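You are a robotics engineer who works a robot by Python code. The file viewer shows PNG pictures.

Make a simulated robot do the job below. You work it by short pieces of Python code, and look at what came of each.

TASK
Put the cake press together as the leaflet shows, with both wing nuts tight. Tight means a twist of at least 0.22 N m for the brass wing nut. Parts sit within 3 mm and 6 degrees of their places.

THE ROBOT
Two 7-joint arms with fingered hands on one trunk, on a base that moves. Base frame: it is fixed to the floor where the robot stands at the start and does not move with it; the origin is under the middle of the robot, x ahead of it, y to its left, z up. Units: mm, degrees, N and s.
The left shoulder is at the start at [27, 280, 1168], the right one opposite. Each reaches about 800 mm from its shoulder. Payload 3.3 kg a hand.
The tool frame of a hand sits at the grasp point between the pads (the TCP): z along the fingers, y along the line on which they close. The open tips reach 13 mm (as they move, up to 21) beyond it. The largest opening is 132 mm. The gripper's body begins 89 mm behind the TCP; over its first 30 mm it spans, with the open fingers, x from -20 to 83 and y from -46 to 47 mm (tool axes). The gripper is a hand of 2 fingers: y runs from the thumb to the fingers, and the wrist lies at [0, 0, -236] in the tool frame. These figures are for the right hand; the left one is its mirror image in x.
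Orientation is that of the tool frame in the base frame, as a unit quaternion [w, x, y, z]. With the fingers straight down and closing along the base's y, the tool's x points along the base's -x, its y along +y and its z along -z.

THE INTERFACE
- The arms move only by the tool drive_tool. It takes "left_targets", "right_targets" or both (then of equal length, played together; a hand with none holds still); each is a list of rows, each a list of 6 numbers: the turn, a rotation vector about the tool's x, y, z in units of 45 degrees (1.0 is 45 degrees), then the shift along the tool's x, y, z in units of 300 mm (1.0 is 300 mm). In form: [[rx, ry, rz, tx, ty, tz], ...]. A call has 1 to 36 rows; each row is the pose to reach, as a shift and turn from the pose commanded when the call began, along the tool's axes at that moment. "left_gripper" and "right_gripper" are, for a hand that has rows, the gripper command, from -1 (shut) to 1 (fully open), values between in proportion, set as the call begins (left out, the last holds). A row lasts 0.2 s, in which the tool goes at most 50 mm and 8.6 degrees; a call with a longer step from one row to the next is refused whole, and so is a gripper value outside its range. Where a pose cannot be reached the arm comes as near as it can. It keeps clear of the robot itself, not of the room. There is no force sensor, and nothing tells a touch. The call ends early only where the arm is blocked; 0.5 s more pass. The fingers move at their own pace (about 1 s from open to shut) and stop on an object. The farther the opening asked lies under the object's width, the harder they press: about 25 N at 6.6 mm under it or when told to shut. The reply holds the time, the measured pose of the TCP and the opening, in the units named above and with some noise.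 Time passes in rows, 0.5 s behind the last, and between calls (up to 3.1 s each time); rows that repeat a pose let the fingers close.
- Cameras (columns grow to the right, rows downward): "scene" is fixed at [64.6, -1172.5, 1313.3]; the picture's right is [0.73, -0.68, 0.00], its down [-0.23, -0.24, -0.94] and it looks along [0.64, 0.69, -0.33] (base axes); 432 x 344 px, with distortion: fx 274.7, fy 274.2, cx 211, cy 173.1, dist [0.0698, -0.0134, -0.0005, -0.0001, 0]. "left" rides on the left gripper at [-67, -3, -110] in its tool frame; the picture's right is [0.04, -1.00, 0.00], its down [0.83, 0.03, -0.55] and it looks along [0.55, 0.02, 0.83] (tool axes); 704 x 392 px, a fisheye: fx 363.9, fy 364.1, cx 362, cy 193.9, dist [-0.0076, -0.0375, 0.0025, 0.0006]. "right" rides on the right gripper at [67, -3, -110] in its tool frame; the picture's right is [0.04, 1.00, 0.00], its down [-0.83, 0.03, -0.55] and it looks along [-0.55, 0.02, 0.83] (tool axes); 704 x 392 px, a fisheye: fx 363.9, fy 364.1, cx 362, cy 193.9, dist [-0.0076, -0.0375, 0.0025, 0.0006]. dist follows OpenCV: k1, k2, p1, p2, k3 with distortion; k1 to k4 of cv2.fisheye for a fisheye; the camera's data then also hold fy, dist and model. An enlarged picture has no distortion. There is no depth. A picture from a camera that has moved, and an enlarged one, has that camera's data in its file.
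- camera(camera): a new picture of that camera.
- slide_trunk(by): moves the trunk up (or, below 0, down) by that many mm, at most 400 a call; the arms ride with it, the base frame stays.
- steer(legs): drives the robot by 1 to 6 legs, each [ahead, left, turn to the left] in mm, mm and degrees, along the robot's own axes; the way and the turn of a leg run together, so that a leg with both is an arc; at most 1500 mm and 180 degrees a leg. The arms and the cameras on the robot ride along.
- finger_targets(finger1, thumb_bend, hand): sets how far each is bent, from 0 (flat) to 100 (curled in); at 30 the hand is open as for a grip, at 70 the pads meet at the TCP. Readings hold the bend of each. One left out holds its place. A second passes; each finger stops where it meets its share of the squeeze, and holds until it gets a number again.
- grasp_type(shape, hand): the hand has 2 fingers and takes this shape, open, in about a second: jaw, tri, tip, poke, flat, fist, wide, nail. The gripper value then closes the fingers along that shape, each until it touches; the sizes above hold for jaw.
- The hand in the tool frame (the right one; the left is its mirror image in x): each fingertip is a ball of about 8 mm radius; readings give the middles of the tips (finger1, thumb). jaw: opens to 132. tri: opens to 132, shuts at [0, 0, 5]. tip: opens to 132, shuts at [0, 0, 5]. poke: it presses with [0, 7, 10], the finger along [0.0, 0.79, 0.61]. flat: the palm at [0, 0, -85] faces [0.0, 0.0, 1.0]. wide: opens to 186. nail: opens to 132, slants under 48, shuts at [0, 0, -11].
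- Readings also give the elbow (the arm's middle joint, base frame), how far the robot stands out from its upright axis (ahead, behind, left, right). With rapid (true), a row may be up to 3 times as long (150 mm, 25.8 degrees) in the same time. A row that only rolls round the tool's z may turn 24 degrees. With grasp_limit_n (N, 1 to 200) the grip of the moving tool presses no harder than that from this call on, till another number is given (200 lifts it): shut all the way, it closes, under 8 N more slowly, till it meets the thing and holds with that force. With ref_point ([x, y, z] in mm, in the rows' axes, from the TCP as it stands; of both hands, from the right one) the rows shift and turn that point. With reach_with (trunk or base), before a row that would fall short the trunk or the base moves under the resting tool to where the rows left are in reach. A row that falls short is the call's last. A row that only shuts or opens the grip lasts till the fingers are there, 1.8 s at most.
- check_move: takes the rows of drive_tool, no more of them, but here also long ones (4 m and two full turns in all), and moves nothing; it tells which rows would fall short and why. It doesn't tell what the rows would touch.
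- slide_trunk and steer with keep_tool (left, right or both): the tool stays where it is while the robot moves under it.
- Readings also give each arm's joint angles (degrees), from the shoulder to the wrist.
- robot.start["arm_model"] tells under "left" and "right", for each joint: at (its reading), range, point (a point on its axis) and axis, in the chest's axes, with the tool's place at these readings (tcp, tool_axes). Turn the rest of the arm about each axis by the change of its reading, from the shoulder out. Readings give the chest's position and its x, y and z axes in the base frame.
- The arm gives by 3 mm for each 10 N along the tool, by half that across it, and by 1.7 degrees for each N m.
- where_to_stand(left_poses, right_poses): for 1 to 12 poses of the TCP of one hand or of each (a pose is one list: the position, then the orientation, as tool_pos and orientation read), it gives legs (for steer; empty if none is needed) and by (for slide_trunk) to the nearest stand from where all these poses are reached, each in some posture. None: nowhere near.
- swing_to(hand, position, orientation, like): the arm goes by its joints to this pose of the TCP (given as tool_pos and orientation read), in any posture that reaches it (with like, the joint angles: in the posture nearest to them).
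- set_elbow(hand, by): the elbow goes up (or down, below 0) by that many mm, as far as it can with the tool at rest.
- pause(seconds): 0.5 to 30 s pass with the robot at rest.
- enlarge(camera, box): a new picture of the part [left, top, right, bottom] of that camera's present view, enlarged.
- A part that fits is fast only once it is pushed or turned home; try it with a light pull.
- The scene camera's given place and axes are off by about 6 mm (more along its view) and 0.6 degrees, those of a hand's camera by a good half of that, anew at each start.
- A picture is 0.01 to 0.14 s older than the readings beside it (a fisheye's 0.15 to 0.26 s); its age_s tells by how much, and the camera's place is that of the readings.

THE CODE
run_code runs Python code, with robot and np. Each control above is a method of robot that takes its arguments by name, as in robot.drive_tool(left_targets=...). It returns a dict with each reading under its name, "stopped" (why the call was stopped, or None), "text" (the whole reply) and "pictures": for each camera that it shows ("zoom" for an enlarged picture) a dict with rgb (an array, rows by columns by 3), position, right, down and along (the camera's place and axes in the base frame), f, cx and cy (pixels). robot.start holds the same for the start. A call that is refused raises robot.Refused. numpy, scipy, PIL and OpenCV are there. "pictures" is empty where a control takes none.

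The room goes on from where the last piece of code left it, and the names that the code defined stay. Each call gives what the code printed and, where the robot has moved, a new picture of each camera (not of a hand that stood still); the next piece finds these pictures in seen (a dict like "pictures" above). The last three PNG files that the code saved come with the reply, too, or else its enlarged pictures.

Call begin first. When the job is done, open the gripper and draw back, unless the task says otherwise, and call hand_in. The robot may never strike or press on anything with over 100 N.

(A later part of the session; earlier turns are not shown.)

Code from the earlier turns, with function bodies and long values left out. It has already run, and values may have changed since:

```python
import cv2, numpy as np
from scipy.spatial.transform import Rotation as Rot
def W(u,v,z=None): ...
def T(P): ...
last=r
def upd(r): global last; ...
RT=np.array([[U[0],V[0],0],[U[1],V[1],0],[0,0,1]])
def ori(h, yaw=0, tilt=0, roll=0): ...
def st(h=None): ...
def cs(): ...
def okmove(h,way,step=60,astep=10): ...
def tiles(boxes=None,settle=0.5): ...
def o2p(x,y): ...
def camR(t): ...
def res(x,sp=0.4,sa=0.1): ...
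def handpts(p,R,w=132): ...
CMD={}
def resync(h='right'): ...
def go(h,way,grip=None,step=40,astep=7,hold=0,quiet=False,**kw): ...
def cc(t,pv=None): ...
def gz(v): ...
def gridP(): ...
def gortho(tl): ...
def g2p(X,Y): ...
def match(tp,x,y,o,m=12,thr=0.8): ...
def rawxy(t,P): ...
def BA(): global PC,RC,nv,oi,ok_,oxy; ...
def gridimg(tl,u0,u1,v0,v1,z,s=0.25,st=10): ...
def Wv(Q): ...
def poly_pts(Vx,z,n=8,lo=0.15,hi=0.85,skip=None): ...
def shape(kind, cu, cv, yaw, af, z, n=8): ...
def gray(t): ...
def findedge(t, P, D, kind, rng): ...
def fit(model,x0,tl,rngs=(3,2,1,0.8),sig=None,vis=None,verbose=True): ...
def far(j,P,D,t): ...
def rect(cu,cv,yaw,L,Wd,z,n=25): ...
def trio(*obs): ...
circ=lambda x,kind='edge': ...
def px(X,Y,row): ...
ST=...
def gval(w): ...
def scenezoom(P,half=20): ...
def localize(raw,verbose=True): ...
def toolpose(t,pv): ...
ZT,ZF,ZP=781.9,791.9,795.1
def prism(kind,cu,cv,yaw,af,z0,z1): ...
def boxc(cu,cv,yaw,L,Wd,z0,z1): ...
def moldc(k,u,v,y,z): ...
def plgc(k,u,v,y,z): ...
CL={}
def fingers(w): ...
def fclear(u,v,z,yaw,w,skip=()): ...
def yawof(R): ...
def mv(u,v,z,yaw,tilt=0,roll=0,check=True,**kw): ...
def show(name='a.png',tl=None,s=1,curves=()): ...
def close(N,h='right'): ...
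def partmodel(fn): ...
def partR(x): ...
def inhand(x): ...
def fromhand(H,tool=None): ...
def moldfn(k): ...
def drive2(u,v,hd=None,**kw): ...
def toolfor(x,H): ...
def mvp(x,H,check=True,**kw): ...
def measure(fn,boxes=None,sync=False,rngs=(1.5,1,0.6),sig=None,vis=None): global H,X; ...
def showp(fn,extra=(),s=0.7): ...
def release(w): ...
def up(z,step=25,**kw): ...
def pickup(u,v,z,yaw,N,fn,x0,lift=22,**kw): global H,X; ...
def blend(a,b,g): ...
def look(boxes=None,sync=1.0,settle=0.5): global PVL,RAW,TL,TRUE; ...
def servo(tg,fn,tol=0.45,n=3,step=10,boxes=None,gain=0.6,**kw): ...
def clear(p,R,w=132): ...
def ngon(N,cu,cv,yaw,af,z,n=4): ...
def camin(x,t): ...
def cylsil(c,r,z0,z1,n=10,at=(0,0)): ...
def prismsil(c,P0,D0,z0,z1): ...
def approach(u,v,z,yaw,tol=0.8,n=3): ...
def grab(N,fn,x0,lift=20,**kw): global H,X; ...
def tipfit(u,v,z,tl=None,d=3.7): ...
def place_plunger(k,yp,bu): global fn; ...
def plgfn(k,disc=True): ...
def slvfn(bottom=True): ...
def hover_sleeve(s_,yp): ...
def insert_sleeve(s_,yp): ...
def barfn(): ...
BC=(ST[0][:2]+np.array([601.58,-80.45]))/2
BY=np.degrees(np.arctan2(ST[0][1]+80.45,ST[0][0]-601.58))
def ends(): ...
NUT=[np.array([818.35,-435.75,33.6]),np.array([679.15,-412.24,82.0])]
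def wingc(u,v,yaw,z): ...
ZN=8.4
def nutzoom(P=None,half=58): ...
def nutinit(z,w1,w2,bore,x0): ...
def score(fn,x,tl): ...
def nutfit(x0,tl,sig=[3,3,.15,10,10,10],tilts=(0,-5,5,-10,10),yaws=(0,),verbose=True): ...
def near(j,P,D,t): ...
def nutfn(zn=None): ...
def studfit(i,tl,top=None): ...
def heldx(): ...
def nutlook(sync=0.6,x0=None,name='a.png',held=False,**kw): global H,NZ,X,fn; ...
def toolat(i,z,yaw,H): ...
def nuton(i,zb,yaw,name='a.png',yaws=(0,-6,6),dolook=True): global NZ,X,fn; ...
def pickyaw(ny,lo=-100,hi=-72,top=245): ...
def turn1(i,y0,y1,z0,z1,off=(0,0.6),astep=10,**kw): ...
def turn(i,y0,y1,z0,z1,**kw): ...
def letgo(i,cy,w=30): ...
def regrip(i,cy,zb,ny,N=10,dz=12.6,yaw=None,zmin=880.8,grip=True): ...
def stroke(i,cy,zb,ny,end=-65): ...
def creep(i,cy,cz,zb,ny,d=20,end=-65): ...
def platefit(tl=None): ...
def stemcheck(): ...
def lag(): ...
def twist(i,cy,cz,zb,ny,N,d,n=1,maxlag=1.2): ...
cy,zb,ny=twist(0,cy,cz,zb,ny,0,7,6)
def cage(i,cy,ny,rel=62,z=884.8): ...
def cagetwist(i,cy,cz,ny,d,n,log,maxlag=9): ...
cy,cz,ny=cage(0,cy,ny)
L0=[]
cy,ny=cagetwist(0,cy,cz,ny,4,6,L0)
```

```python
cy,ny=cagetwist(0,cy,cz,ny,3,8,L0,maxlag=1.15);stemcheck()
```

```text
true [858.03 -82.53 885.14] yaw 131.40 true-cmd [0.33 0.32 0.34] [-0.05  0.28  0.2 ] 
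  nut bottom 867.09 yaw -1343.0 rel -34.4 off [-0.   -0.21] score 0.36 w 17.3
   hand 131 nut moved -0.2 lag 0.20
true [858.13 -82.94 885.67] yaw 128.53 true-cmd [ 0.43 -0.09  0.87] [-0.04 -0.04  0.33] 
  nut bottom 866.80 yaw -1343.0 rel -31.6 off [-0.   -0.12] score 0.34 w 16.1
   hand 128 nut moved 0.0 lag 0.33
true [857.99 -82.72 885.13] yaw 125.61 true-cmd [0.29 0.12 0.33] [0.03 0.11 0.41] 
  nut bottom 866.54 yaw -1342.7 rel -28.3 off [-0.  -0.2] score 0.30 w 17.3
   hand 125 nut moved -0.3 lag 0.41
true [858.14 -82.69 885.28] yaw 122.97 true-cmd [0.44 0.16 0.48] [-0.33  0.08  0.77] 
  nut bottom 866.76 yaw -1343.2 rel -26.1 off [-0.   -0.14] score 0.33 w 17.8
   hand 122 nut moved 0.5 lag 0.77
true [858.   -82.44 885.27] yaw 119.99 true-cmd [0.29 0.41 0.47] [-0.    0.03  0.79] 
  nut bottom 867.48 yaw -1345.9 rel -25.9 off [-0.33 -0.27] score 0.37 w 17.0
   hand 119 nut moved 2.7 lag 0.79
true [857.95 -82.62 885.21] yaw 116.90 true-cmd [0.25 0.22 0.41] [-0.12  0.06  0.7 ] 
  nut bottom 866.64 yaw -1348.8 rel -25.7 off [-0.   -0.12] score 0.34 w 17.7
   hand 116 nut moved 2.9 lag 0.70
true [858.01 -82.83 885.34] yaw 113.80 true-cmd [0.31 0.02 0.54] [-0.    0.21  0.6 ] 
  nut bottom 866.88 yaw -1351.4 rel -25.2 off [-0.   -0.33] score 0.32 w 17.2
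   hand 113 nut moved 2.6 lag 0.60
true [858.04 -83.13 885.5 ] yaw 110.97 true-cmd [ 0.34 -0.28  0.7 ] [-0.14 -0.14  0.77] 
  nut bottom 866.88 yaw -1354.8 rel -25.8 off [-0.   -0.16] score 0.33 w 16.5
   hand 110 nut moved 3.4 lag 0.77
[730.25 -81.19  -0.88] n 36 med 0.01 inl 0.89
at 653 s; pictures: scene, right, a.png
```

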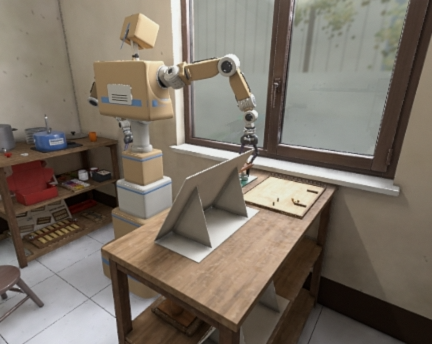

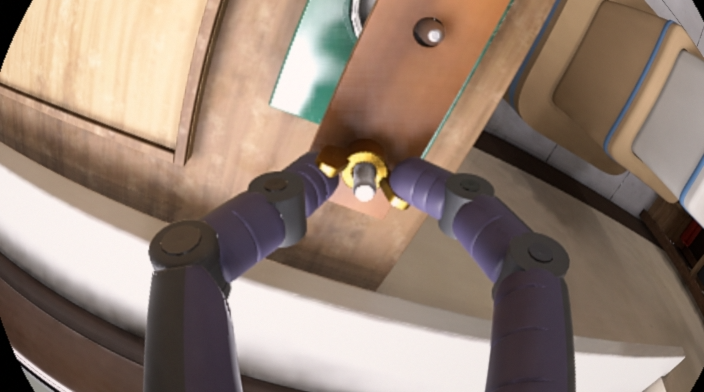

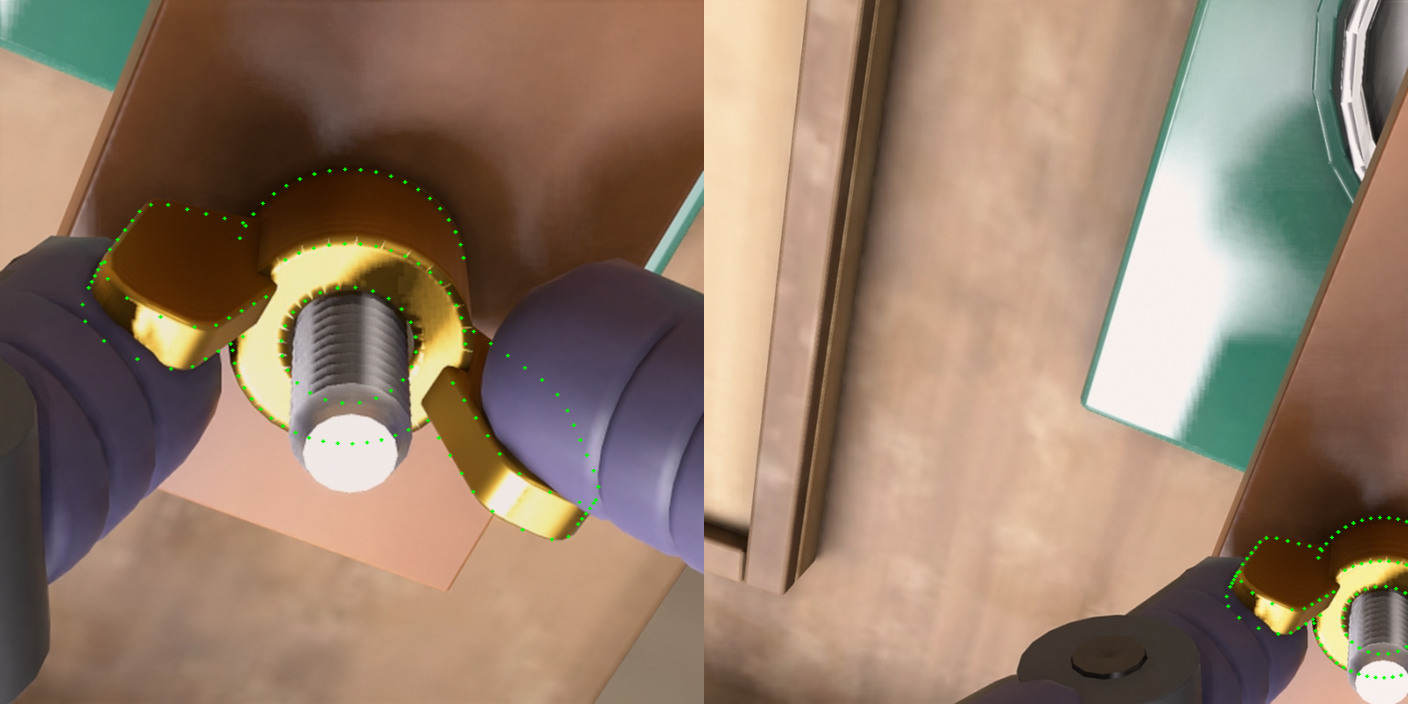

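```python
for k in range(3):
    cy,ny=cagetwist(0,cy,cz,ny,5,3,L0,maxlag=1.25);b=stemcheck()
    if np.mean([l[2] for l in L0[-3:]])>0.95 or abs(b[2]+0.75)>0.8: break
print(np.array(L0))
```

```text
true [857.82 -82.64 885.2 ] yaw 106.00 true-cmd [0.12 0.21 0.4 ] [-0.    0.05  0.79] 
  nut bottom 866.87 yaw -1359.1 rel -25.1 off [-0.   -0.26] score 0.33 w 17.8
   hand 105 nut moved 4.3 lag 0.79
true [858.02 -82.48 885.58] yaw 101.00 true-cmd [0.32 0.37 0.78] [-0.02  0.18  0.8 ] 
  nut bottom 866.89 yaw -1364.1 rel -25.1 off [-0.   -0.28] score 0.31 w 16.5
   hand 100 nut moved 5.0 lag 0.80
true [858.19 -82.8  885.47] yaw 96.19 true-cmd [0.49 0.04 0.67] [-0.08 -0.22  0.99] 
  nut bottom 866.96 yaw -1369.1 rel -25.3 off [-0.   -0.31] score 0.33 w 17.9
   hand 95 nut moved 5.0 lag 0.99
[730.26 -80.99  -1.04] n 39 med 0.03 inl 0.95
true [858.05 -82.83 885.42] yaw 91.17 true-cmd [0.35 0.02 0.62] [-0.06 -0.09  0.97] 
  nut bottom 866.70 yaw -1373.8 rel -25.0 off [-0.   -0.26] score 0.31 w 17.2
   hand 90 nut moved 4.7 lag 0.97
true [858.01 -82.83 885.38] yaw 86.27 true-cmd [0.31 0.02 0.58] [0.07 0.09 1.07] 
  nut bottom 867.15 yaw -1378.2 rel -24.4 off [-0.   -0.31] score 0.34 w 17.1
   hand 85 nut moved 4.3 lag 1.07
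true [858.05 -83.11 885.44] yaw 80.98 true-cmd [ 0.35 -0.26  0.64] [-0.01  0.15  0.78] 
  nut bottom 866.93 yaw -1383.5 rel -24.5 off [-0.   -0.24] score 0.34 w 16.6
   hand 80 nut moved 5.3 lag 0.78
[730.14 -81.04  -0.92] n 42 med 0.04 inl 0.86
true [857.95 -82.81 885.45] yaw 76.45 true-cmd [0.25 0.04 0.65] [-0.    0.16  1.25] 
  nut bottom 866.72 yaw -1387.7 rel -24.2 off [-0.   -0.29] score 0.31 w 15.8
   hand 75 nut moved 4.3 lag 1.25
true [858.01 -82.72 885.02] yaw 71.36 true-cmd [0.31 0.13 0.22] [0.02 0.22 1.16] 
  nut bottom 866.62 yaw -1393.5 rel -24.9 off [-0.   -0.18] score 0.32 w 18.6
   hand 70 nut moved 5.8 lag 1.16
true [857.86 -83.25 885.55] yaw 66.41 true-cmd [ 0.16 -0.4   0.75] [ 0.22 -0.04  1.21] 
  nut bottom 868.05 yaw -1397.5 rel -23.9 off [-0.61 -0.  ] score 0.36 w 16.9
   hand 65 nut moved 3.9 lag 1.21
[729.96 -81.69  -0.55] n 38 med 0.03 inl 0.84
[[  154.2  -1342.82     0.36    17.2 ]
 [  150.2  -1342.67     0.34    17.2 ]
 [  146.2  -1342.87     0.32    17.2 ]
 [  142.2  -1343.04     0.27    17.2 ]
 [  138.2  -1343.12     0.17    17.2 ]
 [  134.2  -1343.17     0.09    17.2 ]
 [  131.2  -1343.02     0.2     17.3 ]
 [  128.2  -1343.02     0.33    16.1 ]
 [  125.2  -1342.7      0.41    17.3 ]
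 [  122.2  -1343.18     0.77    17.8 ]
 [  119.2  -1345.92     0.79    17.  ]
 [  116.2  -1348.78     0.7     17.7 ]
 [  113.2  -1351.41     0.6     17.2 ]
 [  110.2  -1354.8      0.77    16.5 ]
 [  105.2  -1359.11     0.79    17.8 ]
 [  100.2  -1364.1      0.8     16.5 ]
 [   95.2  -1369.12     0.99    17.9 ]
 [   90.2  -1373.82     0.97    17.2 ]
 [   85.2  -1378.17     1.07    17.1 ]
 [   80.2  -1383.47     0.78    16.6 ]
 [   75.2  -1387.75     1.25    15.8 ]
 [   70.2  -1393.52     1.16    18.6 ]
 [   65.2  -1397.46     1.21    16.9 ]]
at 664 s; pictures: scene, right, a.png
```

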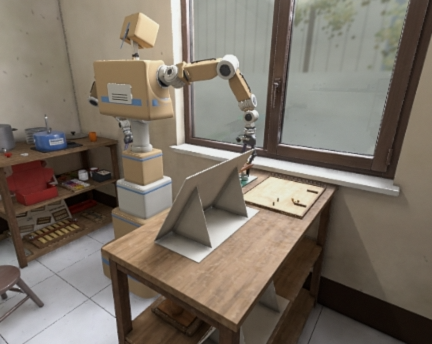

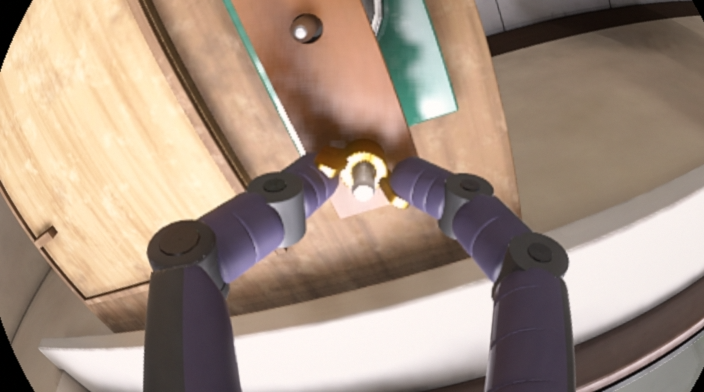

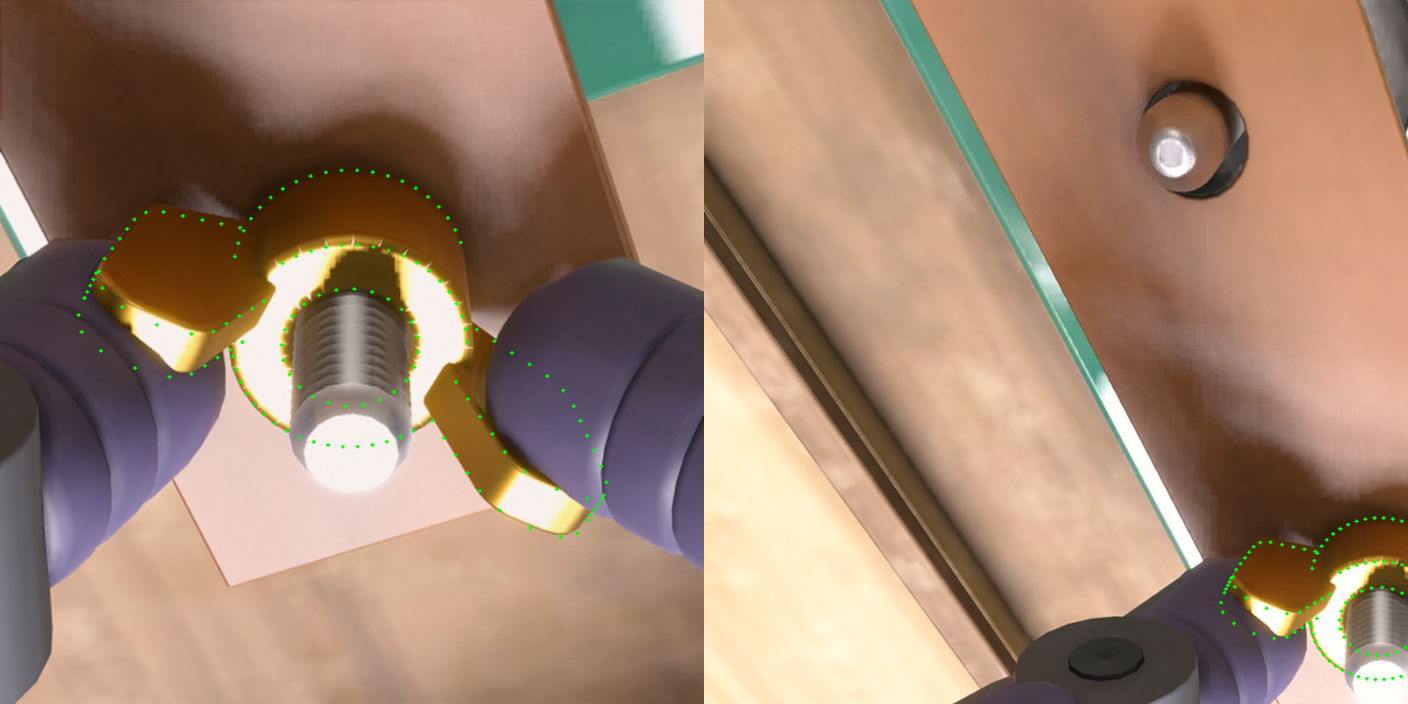

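```python
turn(0,cy,cy+25,cz,cz,off=(0,0),astep=5);cy+=25
letgo(0,cy,w=27);look();zb,NY0=nuton(0,866.7,ny,dolook=False)
up(965,quiet=True);mv(740,-120,990,110,quiet=True)
drive2(655,325,0)
upd(robot.slide_trunk(by=-70));resync();cs()
m=NUT[1];yw=140
print(fclear(m[0],m[1],805.2,yw,27),clear(W(m[0],m[1],805),ori('right',yw),27),okmove('right',[(W(m[0],m[1],850),ori('right',yw)),(W(m[0],m[1],803),ori('right',yw))]))
mv(m[0],m[1],850,yw,quiet=True);look()
approach(m[0],m[1],830,yw,tol=0.6);print(last['right_joint angles'],last['right_width'],okmove('right',(W(m[0],m[1],802),ori('right',yw))))
NZ=nutzoom(W(m[0],m[1],804),66);X,fn=nutfit([*m[:2],ZF+ZN,0,0,m[2]],[NZ],tilts=(0,),sig=[3,3,.005,.05,.05,5])
show('b.png',tl=[NZ,TL[0]],curves=[(c[0],(0,255,0)) for c in partmodel(fn)(X,NZ)])
```

```text
true [857.7  -82.23 914.78] yaw 90.18 true-cmd [0.   0.62 0.78] [ 0.11  0.25 -0.02] 
  nut bottom 866.60 yaw -1397.4 rel -47.6 off [-0.   -0.15] score 0.39 w 28.3
chest T [ 660.23  323.7  1237.5 ] x [ 1.    0.   -0.02] travel [-519.0, 242.0] out [280.0, 300.0, 592.0, 756.0] base [654.48 321.66] -0.09999999999999964
(6.8, 'post1') {'leaf': 139, 'sill': 246, 'win': 313} (True, 'every row is in reach')
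true [ 679.18 -414.32  850.55] yaw 139.99 true-cmd [ 0.03 -2.08  0.55] [ 0.04  0.38 -0.01] 
true [ 678.82 -412.53  831.47] yaw 140.01 true-cmd [-0.33 -0.29  1.47] [-0.02 -0.28  0.01] 
[-3.9, 104.3, -88.6, 72.7, 4.5, 31.4, -47.2] 28.3 (True, 'every row is in reach')
nut [ 679.07 -412.15  800.3    -0.      0.     82.87] score 0.39
at 678 s; pictures: scene, right, left, a.png, b.png
```

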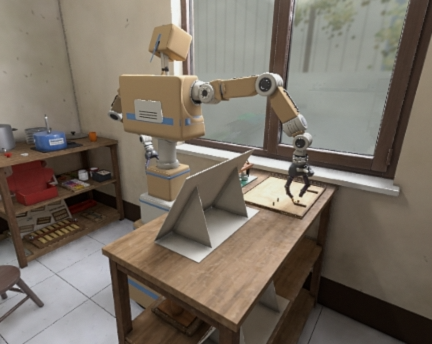

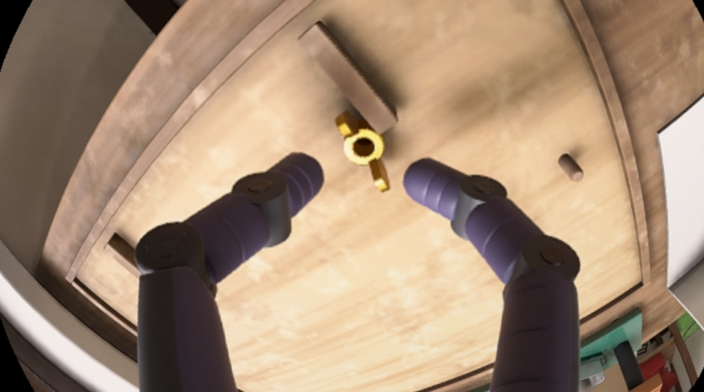

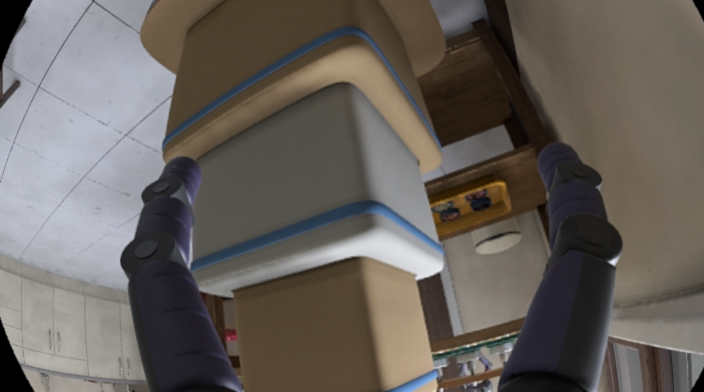

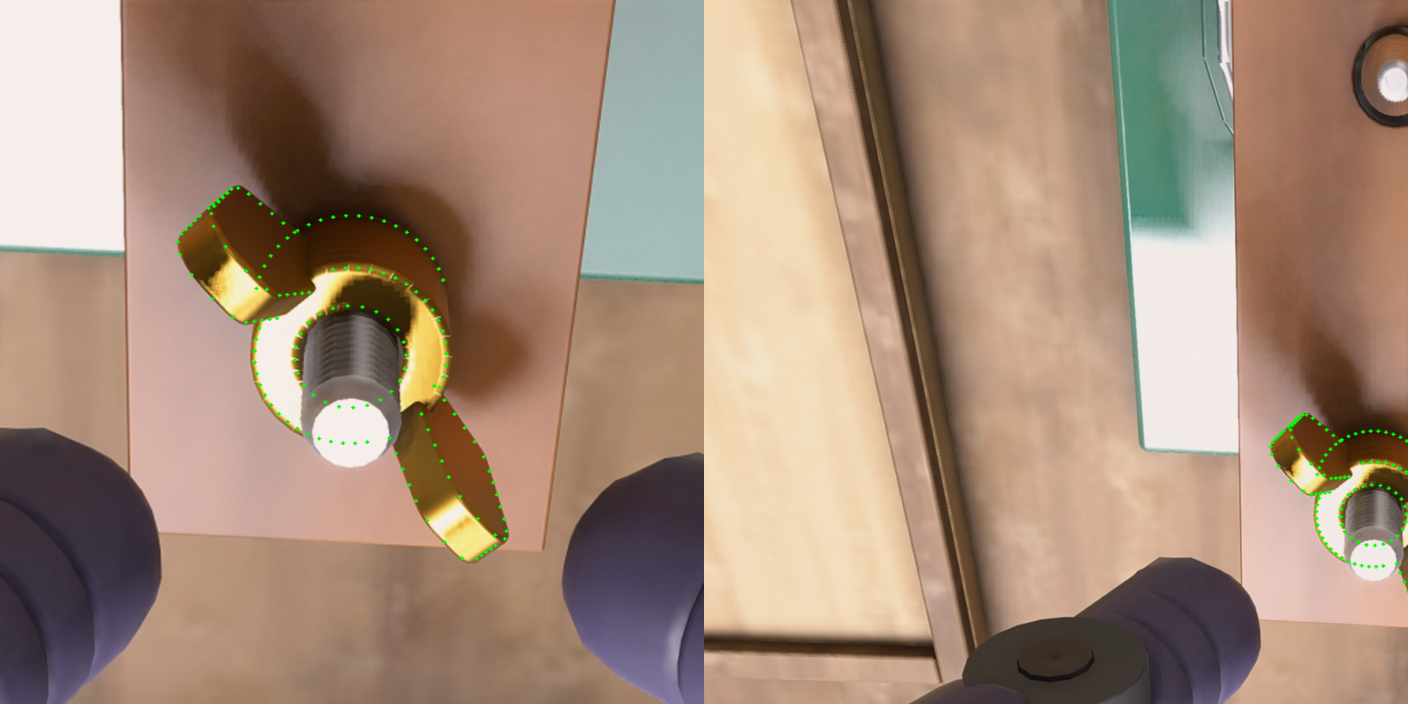

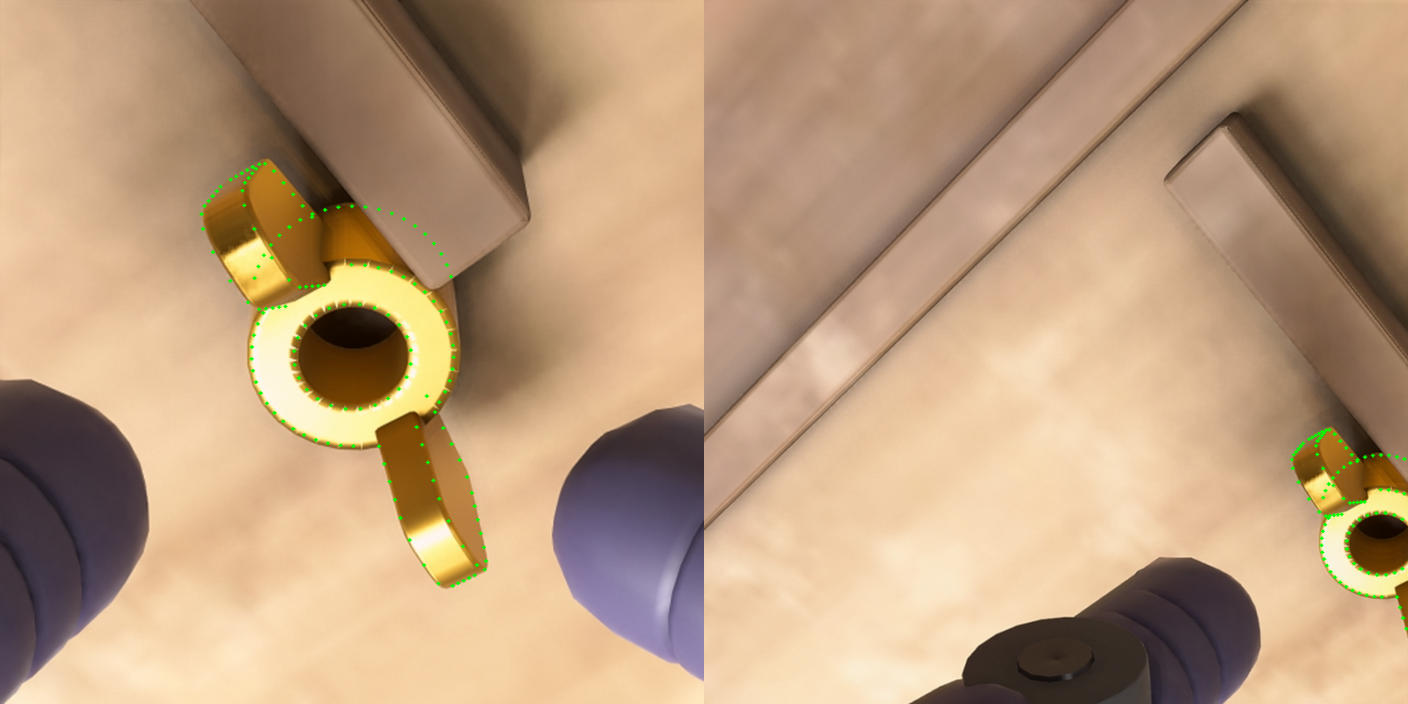

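```python
approach(m[0],m[1],816,yw,tol=0.6)
approach(m[0],m[1],808,yw,tol=0.6,n=2)
mv(m[0],m[1],805.1,yw,step=3,quiet=True);look(sync=False)
if T(TRUE[0])[2]>805.5: up(T(CMD['right'][0])[2]-(T(TRUE[0])[2]-805.1),quiet=True);look(sync=False)
zg=T(TRUE[0])[2];H=inhand(np.array([*m[:2],ZF+ZN,0,0,82.6]));print(H[0])
close(10);look(sync=False);zg=T(TRUE[0])[2]-ZF-ZN
up(T(CMD['right'][0])[2]+28,step=5,quiet=True)
def heldx():
    h=(np.r_[H[0][:2],zg],H[1]);return fromhand(h)
nutlook(sync=False,held=True,yaws=(0,-6,6,-12,12))
```

```text
true [ 679.62 -412.69  816.09] yaw 140.00 true-cmd [ 0.47 -0.45  0.09] [-0.01 -0.26  0.  ] 
true [ 679.75 -412.62  816.1 ] yaw 140.01 true-cmd [ 0.6  -0.38  0.1 ] [-0.01 -0.27  0.01] 
true [ 679.48 -411.72  815.48] yaw 140.01 true-cmd [ 0.33  0.52 -0.52] [-0.24  0.17  0.01] 
true [ 678.58 -412.7   807.95] yaw 140.02 true-cmd [-0.57 -0.46 -0.05] [ 0.15 -0.15  0.02] 
true [ 679.63 -412.22  807.28] yaw 140.00 true-cmd [ 0.48  0.02 -0.72] [ 0.12 -0.16  0.  ] 
true [ 679.17 -412.13  805.12] yaw 140.00 true-cmd [0.02 0.11 0.02] [-0.12  0.31  0.  ] 
[ 0.08 -0.07  4.82]
at [ 679.26 -410.19  803.7 ] err [ 0.11  2.05 -1.4 ] ang [-0.11  0.33  0.01] w 13.4
tips [[0.8, 13.6, 4.9], [-0.2, -13.8, 4.9]] [67.0, 67.0]
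true [ 679.38 -411.95  804.86] yaw 140.01 true-cmd [ 0.23  0.29 -0.24] [-0.09  0.3   0.01] 
true [ 677.86 -411.7   832.85] yaw 140.00 true-cmd [-1.29  0.54 -0.25] [-0.14  0.32  0.01] 
nut [ 676.91 -411.14  828.28    0.25    0.82   77.97] score 0.40
  in hand [0.16 1.08 4.57] rel yaw -62.0 w 13.3
at 689 s; pictures: scene, right, a.png
```

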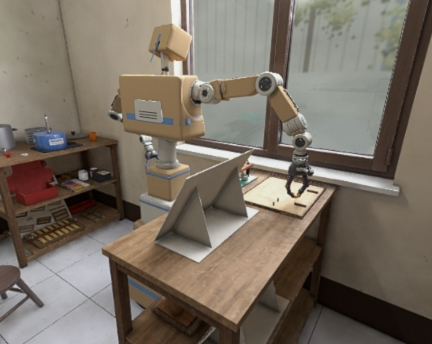

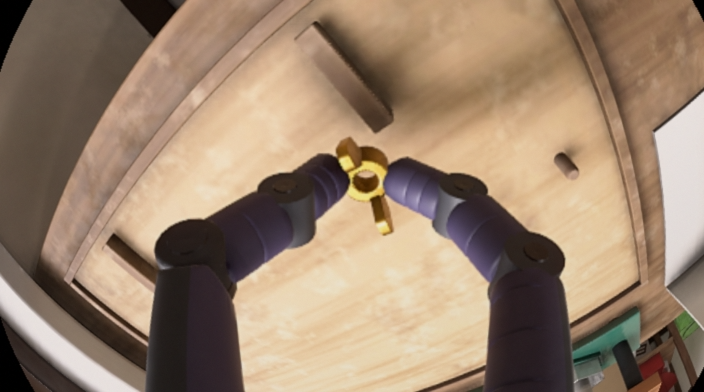

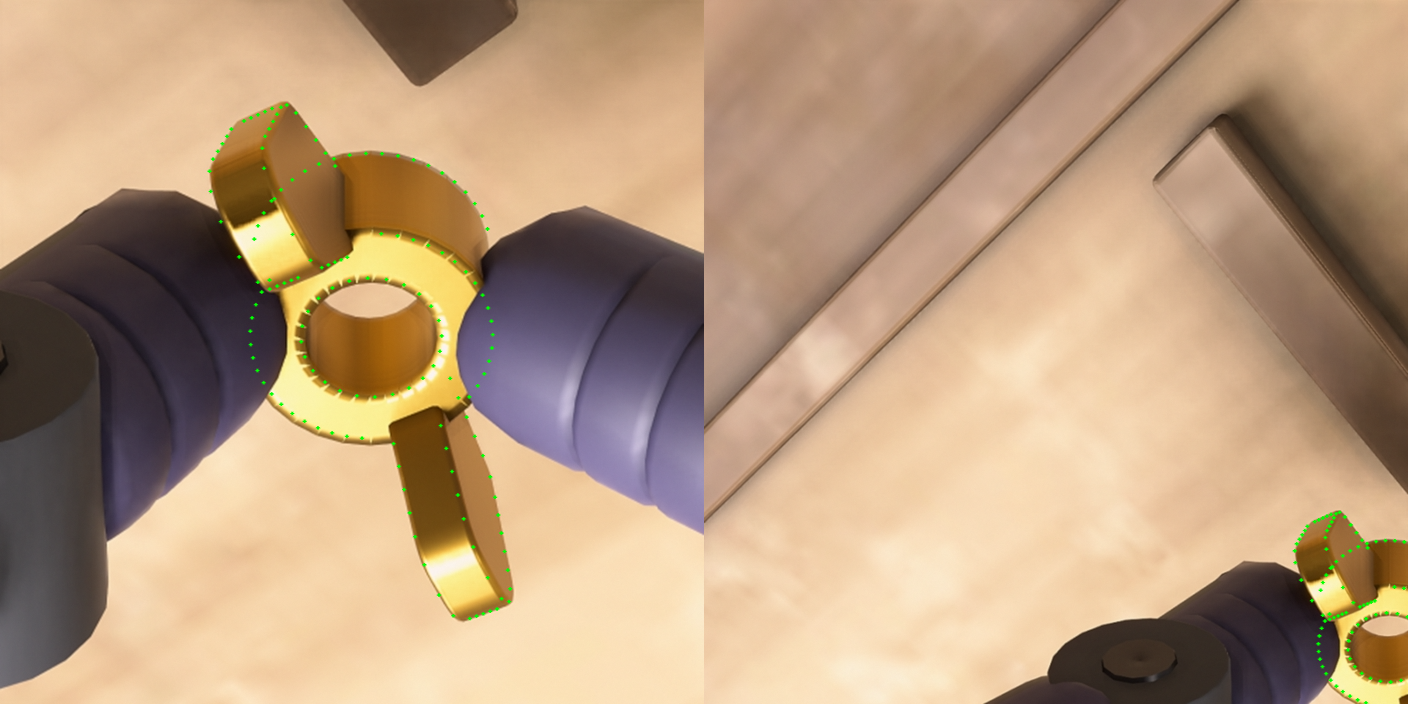

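```python
ST[1][:2]=[601.58,-80.45]
print([(y,clear(W(601.6,-80.5,880),ori('right',y),30)['leaf']) for y in range(-60,250,30)])
del CL['n1']
up(870,quiet=True);p,R=CMD['right'];go('right',(W(780,-360,880),R),quiet=True)
upd(robot.slide_trunk(by=75));resync();st('right')
drive2(560,585,0);cs();st('right')
yh=165
mv(660,-85,945,yh,quiet=True);mv(601.6,-80.45,932,yh,quiet=True);print(last['right_joint angles'])
nutlook(sync=1,held=True);studfit(1,[NZ])
for k in range(4):
    go('right',toolat(1,894+ZN+zg,yh,H),step=8,quiet=True);nutlook(held=True);print('err',X[:2]-ST[1][:2],X[2]-ZN)
    if np.linalg.norm(X[:2]-ST[1][:2])<0.45: break
```

```text
[(-60, 75), (-30, 78), (0, 64), (30, 63), (60, 65), (90, 62), (120, 50), (150, 61), (180, 49), (210, 63), (240, 65)]
right T [ 779.83 -358.88  952.1 ] z-axis [-0.  0. -1.] y-axis [-0.77  0.64  0.  ] w 13.3 j [-5.6, 115.0, -62.0, 90.6, -21.3, 24.4, -46.9] elb [ 699.46 -231.48 1412.3 ]
chest T [ 561.    588.42 1312.9 ] x [ 1.    0.   -0.01] travel [-594.0, 167.0] out [280.0, 301.0, 591.0, 761.0] base [557.41 588.88] 0.0
right T [683.33 -91.88 953.2 ] z-axis [-0.  0. -1.] y-axis [-0.77  0.64  0.  ] w 13.3 j [-5.6, 115.1, -62.1, 90.6, -21.2, 24.4, -46.9] elb [ 602.89   32.77 1410.3 ]
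[-4.2, 115.8, -83.4, 96.8, -1.4, 18.8, -72.4]
true [601.79 -81.26 931.71] yaw 164.83 true-cmd [ 0.19 -0.81 -0.29] [-0.06  0.03 -0.17] 
nut [600.76 -81.52 927.15  -0.89  -0.83 101.67] score 0.36
  in hand [0.52 0.92 4.56] rel yaw -63.2 w 13.3
[601.68 -80.6 ] n 70 med 0.03 inl 1.00
true [600.92 -79.07 907.9 ] yaw 165.24 true-cmd [-1.68  1.11  0.94] [-0.04  0.22  0.24] NO MAP FIX
nut [599.86 -79.21 903.34  -0.97  -0.47 101.97] score 0.37
  in hand [0.4  0.98 4.56] rel yaw -63.3 w 13.3
err [-1.72  1.24] 894.9411894506339
true [602.13 -80.92 907.13] yaw 165.31 true-cmd [-0.49 -0.6   0.16] [-0.02  0.19  0.31] NO MAP FIX
nut [601.08 -81.07 902.57  -1.02  -0.41 101.99] score 0.36
  in hand [0.4  0.97 4.56] rel yaw -63.3 w 13.3
err [-0.5  -0.62] 894.1657590266859
true [602.96 -81.16 907.05] yaw 164.76 true-cmd [ 0.34 -0.85  0.09] [-0.08 -0.52 -0.24] 
nut [601.88 -81.2  902.48  -0.98  -1.14 101.45] score 0.34
  in hand [0.33 1.07 4.56] rel yaw -63.3 w 13.3
err [ 0.3  -0.75] 894.0787442679416
true [601.62 -80.52 907.02] yaw 164.74 true-cmd [-1.09 -0.11  0.05] [ 0.34 -0.12 -0.26] NO MAP FIX
nut [600.57 -80.63 902.45  -0.58  -0.84 101.4 ] score 0.37
  in hand [0.41 0.98 4.56] rel yaw -63.3 w 13.3
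err [-1.01 -0.18] 894.0494458203186
at 703 s; pictures: scene, right, left, a.png
```

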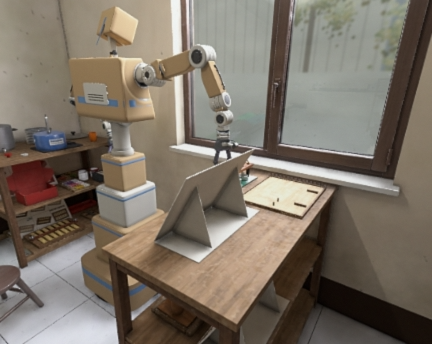

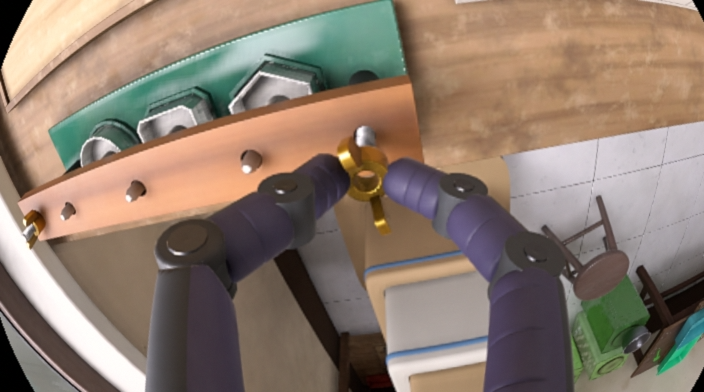

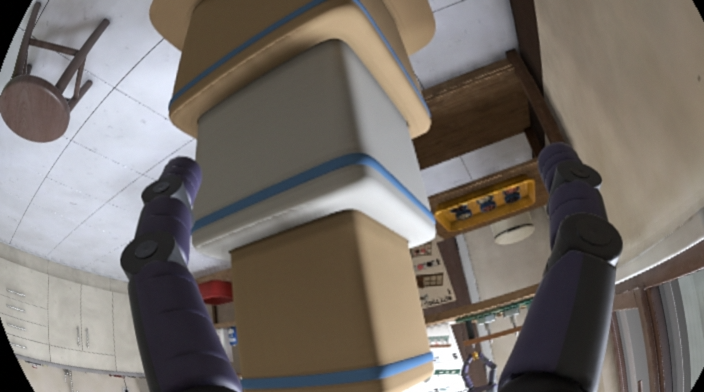

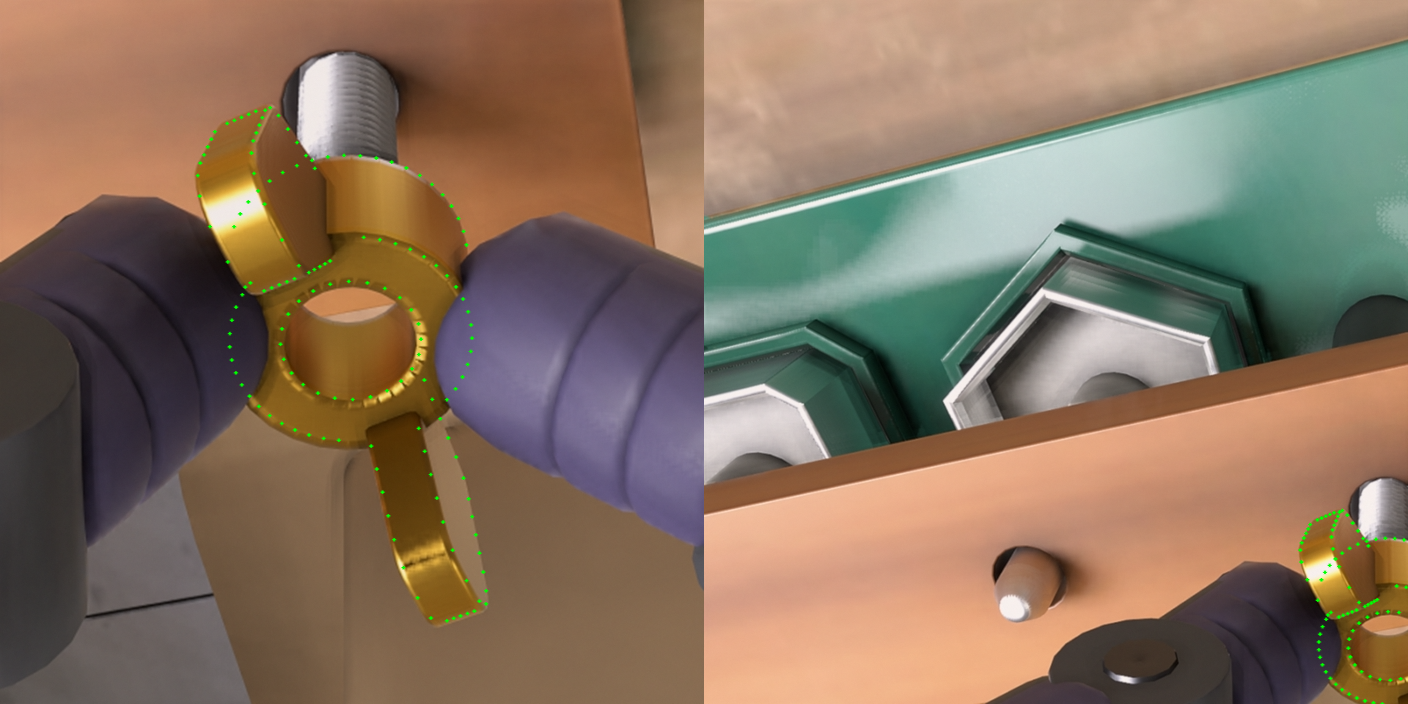

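```python
SIDE=[[20,0,210,190],[514,0,704,190],[20,185,210,375],[514,185,704,375]]
def look(boxes=None,sync=1.0,settle=0.5):
    global RAW,TL,TRUE,PVL
    RAW=tiles(boxes,settle);y=yawof(CMD['right'][1])%360
    if 85<y<270: RAW+=tiles(SIDE,0)
    PVL=localize(RAW,False);TL=[cc(t,PVL) for t in RAW[:4]];TRUE=toolpose(RAW[0],PVL)
    p,R=CMD['right']
    print('true',T(TRUE[0]),'yaw %.2f'%yawof(TRUE[1]),'true-cmd',RT.T@(TRUE[0]-p),RT.T@np.degrees(Rot.from_matrix(TRUE[1]@R.T).as_rotvec()),'' if PVL.any() else 'NO MAP FIX')
    if sync: CMD['right']=blend(CMD['right'],TRUE,float(sync))
nutlook(held=True);localize(RAW);print('err',X[:2]-ST[1][:2],X[2]-ZN)
def holefit(): 
    return fit(lambda x,t:[cylsil(T(t['position']),3.95,868,874,8,at=x[:2])+('edge',)],ST[1][:2],[NZ],rngs=(1.2,.7,.4),sig=[.3,.3])
holefit()
for k in range(3):
    if np.linalg.norm(X[:2]-ST[1][:2])<0.45: break
    go('right',toolat(1,894+ZN+zg,yh,H),step=8,quiet=True);nutlook(held=True);print('err',X[:2]-ST[1][:2],X[2]-ZN)
holefit()
```

```text
true [602.99 -80.31 907.18] yaw 164.77 true-cmd [0.94 0.16 0.19] [ 0.18 -0.08 -0.08] 
nut [601.98 -80.27 902.61  -0.59  -0.91 101.49] score 0.37
  in hand [0.26 0.99 4.57] rel yaw -63.3 w 13.3
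loc n 157 rot [-0.06  0.01 -0.03] dT [ 1.03  0.09 -0.32] sd [0.03 0.04 0.05] med 0.04
err [0.4  0.18] 894.2142864900812
[601.54 -80.5 ] n 16 med 0.04 inl 1.00
[601.54 -80.5 ] n 16 med 0.04 inl 1.00
at 703 s; pictures: scene, a.png
```

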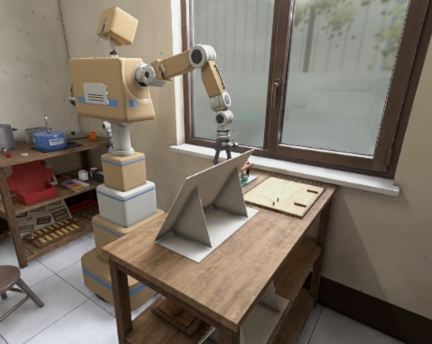

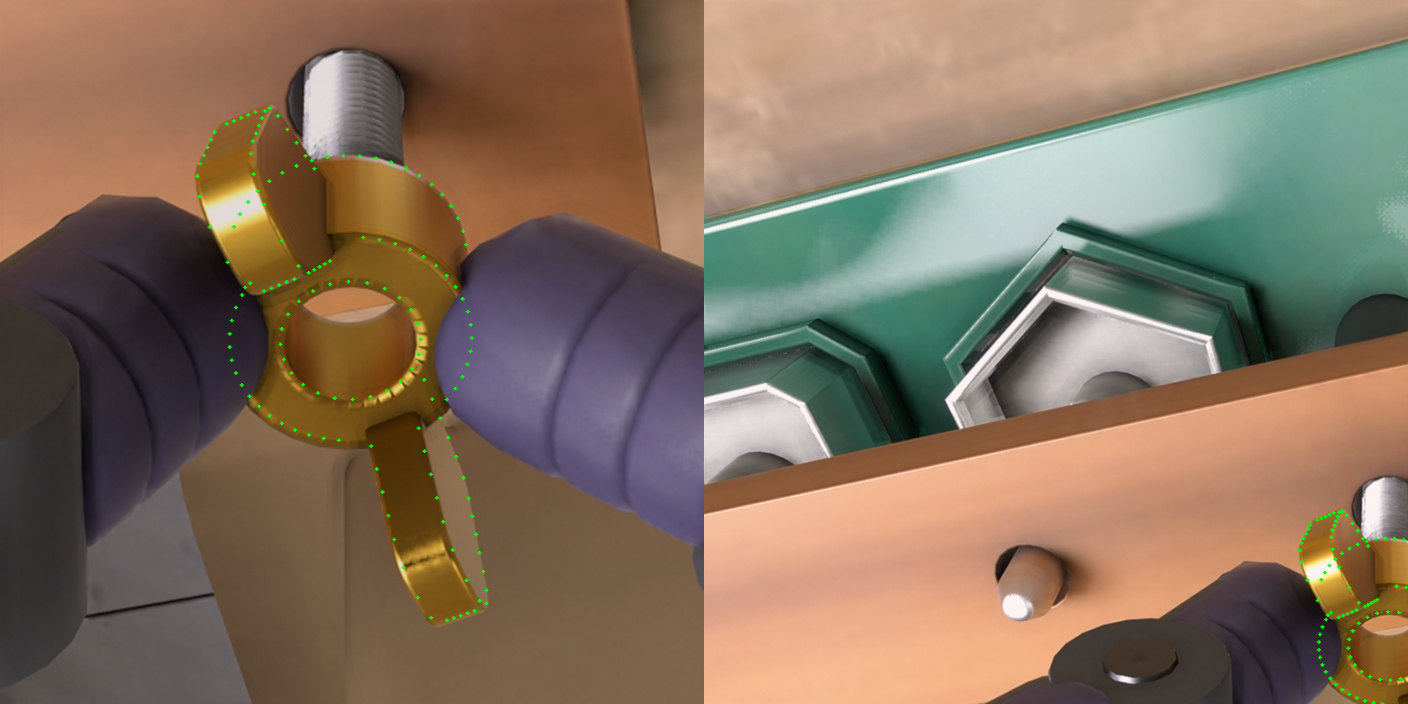

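```python
H0=H;okn=True
for zb in (888.5,884,878,873,870.3):
    go('right',toolat(1,zb+ZN+zg,yh,H0),step=1.5,quiet=True);nutlook(sync=False,held=True,tilts=(0,-4,4) if zb>880 else (0,),yaws=(0,));print('cmd',zb,'err',X[:2]-ST[1][:2],X[2]-ZN)
    if zb>872 and (X[2]-ZN-zb>1.8 or abs(H[0][0]-H0[0][0])>1.1): okn=False;print('check');break
if okn: zb,ny=nuton(1,871.7,X[5],dolook=False)
```

```text
at [604.08 -78.   900.5 ] err [ 1.48  2.46 -0.96] ang [-0.16  0.04  0.25] w 13.3
true [603.44 -80.75 901.34] yaw 165.26 true-cmd [ 0.84 -0.29 -0.12] [-0.25  0.04  0.26] 
nut [602.17 -80.59 896.78  -0.45   0.06 101.74] score 0.35
  in hand [0.15 1.28 4.56] rel yaw -63.5 w 13.3
cmd 888.5 err [ 0.59 -0.14] 888.3769219755528
true [602.81 -80.32 897.07] yaw 165.27 true-cmd [0.21 0.14 0.11] [-0.28  0.01  0.27] 
nut [601.7  -80.26 892.51  -1.19  -0.67 101.8 ] score 0.37
  in hand [0.2  1.1  4.57] rel yaw -63.5 w 13.3
cmd 884 err [0.12 0.19] 884.1055725857508
true [603.54 -80.43 891.57] yaw 165.26 true-cmd [0.93 0.03 0.61] [-0.28  0.04  0.26] 
nut [602.26 -80.23 887.01  -1.88   0.52 101.45] score 0.37
  in hand [0.11 1.29 4.56] rel yaw -63.8 w 14.1
cmd 878 err [0.68 0.22] 878.6065865698935
true [603.14 -79.87 886.83] yaw 165.27 true-cmd [0.54 0.59 0.87] [-0.28 -0.    0.27] 
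nut [602.2  -79.83 882.27  -1.02   0.63 101.46] score 0.33
  in hand [0.18 0.92 4.57] rel yaw -63.8 w 14.2
cmd 873 err [0.62 0.62] 873.8651447933529
true [602.79 -80.09 884.21] yaw 165.25 true-cmd [0.19 0.37 0.94] [-0.25  0.06  0.25] 
nut [601.61 -79.97 879.64  -1.35   0.6  101.18] score 0.33
  in hand [0.16 1.18 4.56] rel yaw -64.1 w 14.7
cmd 870.3 err [0.03 0.48] 871.2439325673232
  nut bottom 872.20 yaw 101.5 rel -63.7 off [-0.01 -0.  ] score 0.35 w 14.7
at 711 s; pictures: scene, right, a.png
```

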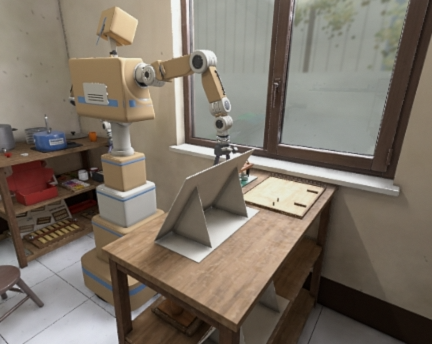

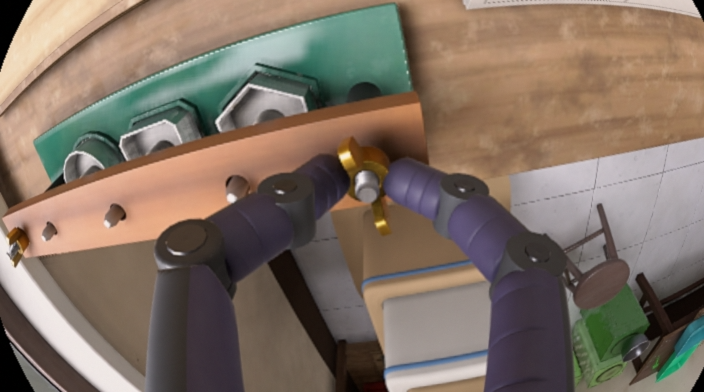

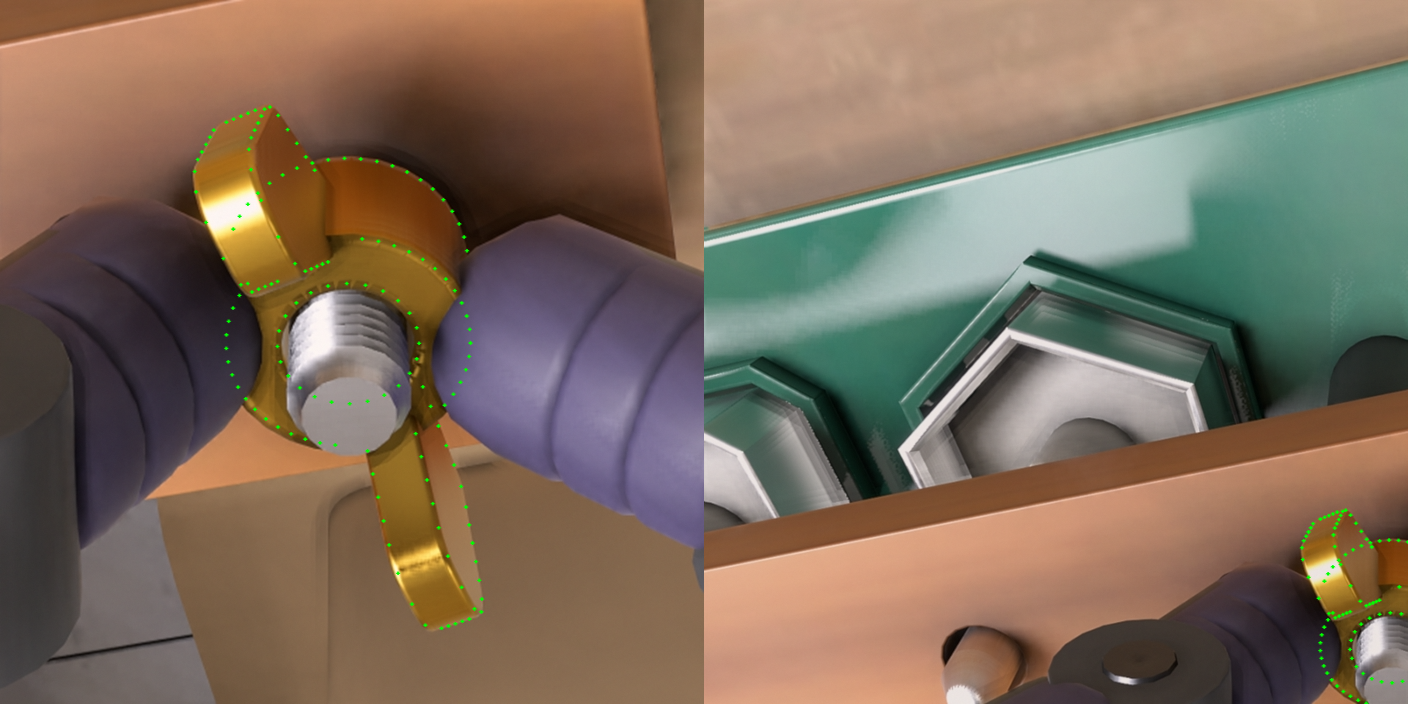

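```python
go('right',toolat(1,882.0,yh,H0),step=1,quiet=True);zb,ny=nuton(1,871.7,ny);NY1_0=ny
turn(1,165,60,882.0,881.7,off=(0.1,0.9),astep=8);zb,ny=nuton(1,zb-0.35,ny-103)
turn(1,60,-60,881.7,881.3,off=(0.1,0.9),astep=8);zb,ny=nuton(1,zb-0.4,ny-119);cy=-60;print(last['right_joint angles'])
```

```text
true [602.87 -80.11 883.62] yaw 165.27 true-cmd [0.27 0.35 1.62] [-0.29  0.03  0.27] 
  nut bottom 872.16 yaw 101.4 rel -63.8 off [-0.01 -0.  ] score 0.36 w 15.0
true [601.55 -81.34 882.91] yaw 60.22 true-cmd [ 0.33 -0.06  1.21] [-0.33  0.23  0.22] 
  nut bottom 871.73 yaw -0.7 rel -61.0 off [-0.    0.27] score 0.38 w 15.4
true [601.55 -80.   882.62] yaw -59.99 true-cmd [ 0.51 -0.28  1.32] [-0.29  0.17  0.01] 
  nut bottom 870.67 yaw -120.4 rel -60.4 off [0.17 0.  ] score 0.30 w 13.3
[32.5, 107.0, -101.7, 90.3, -21.7, 13.7, 140.9]
at 719 s; pictures: scene, right, a.png
```

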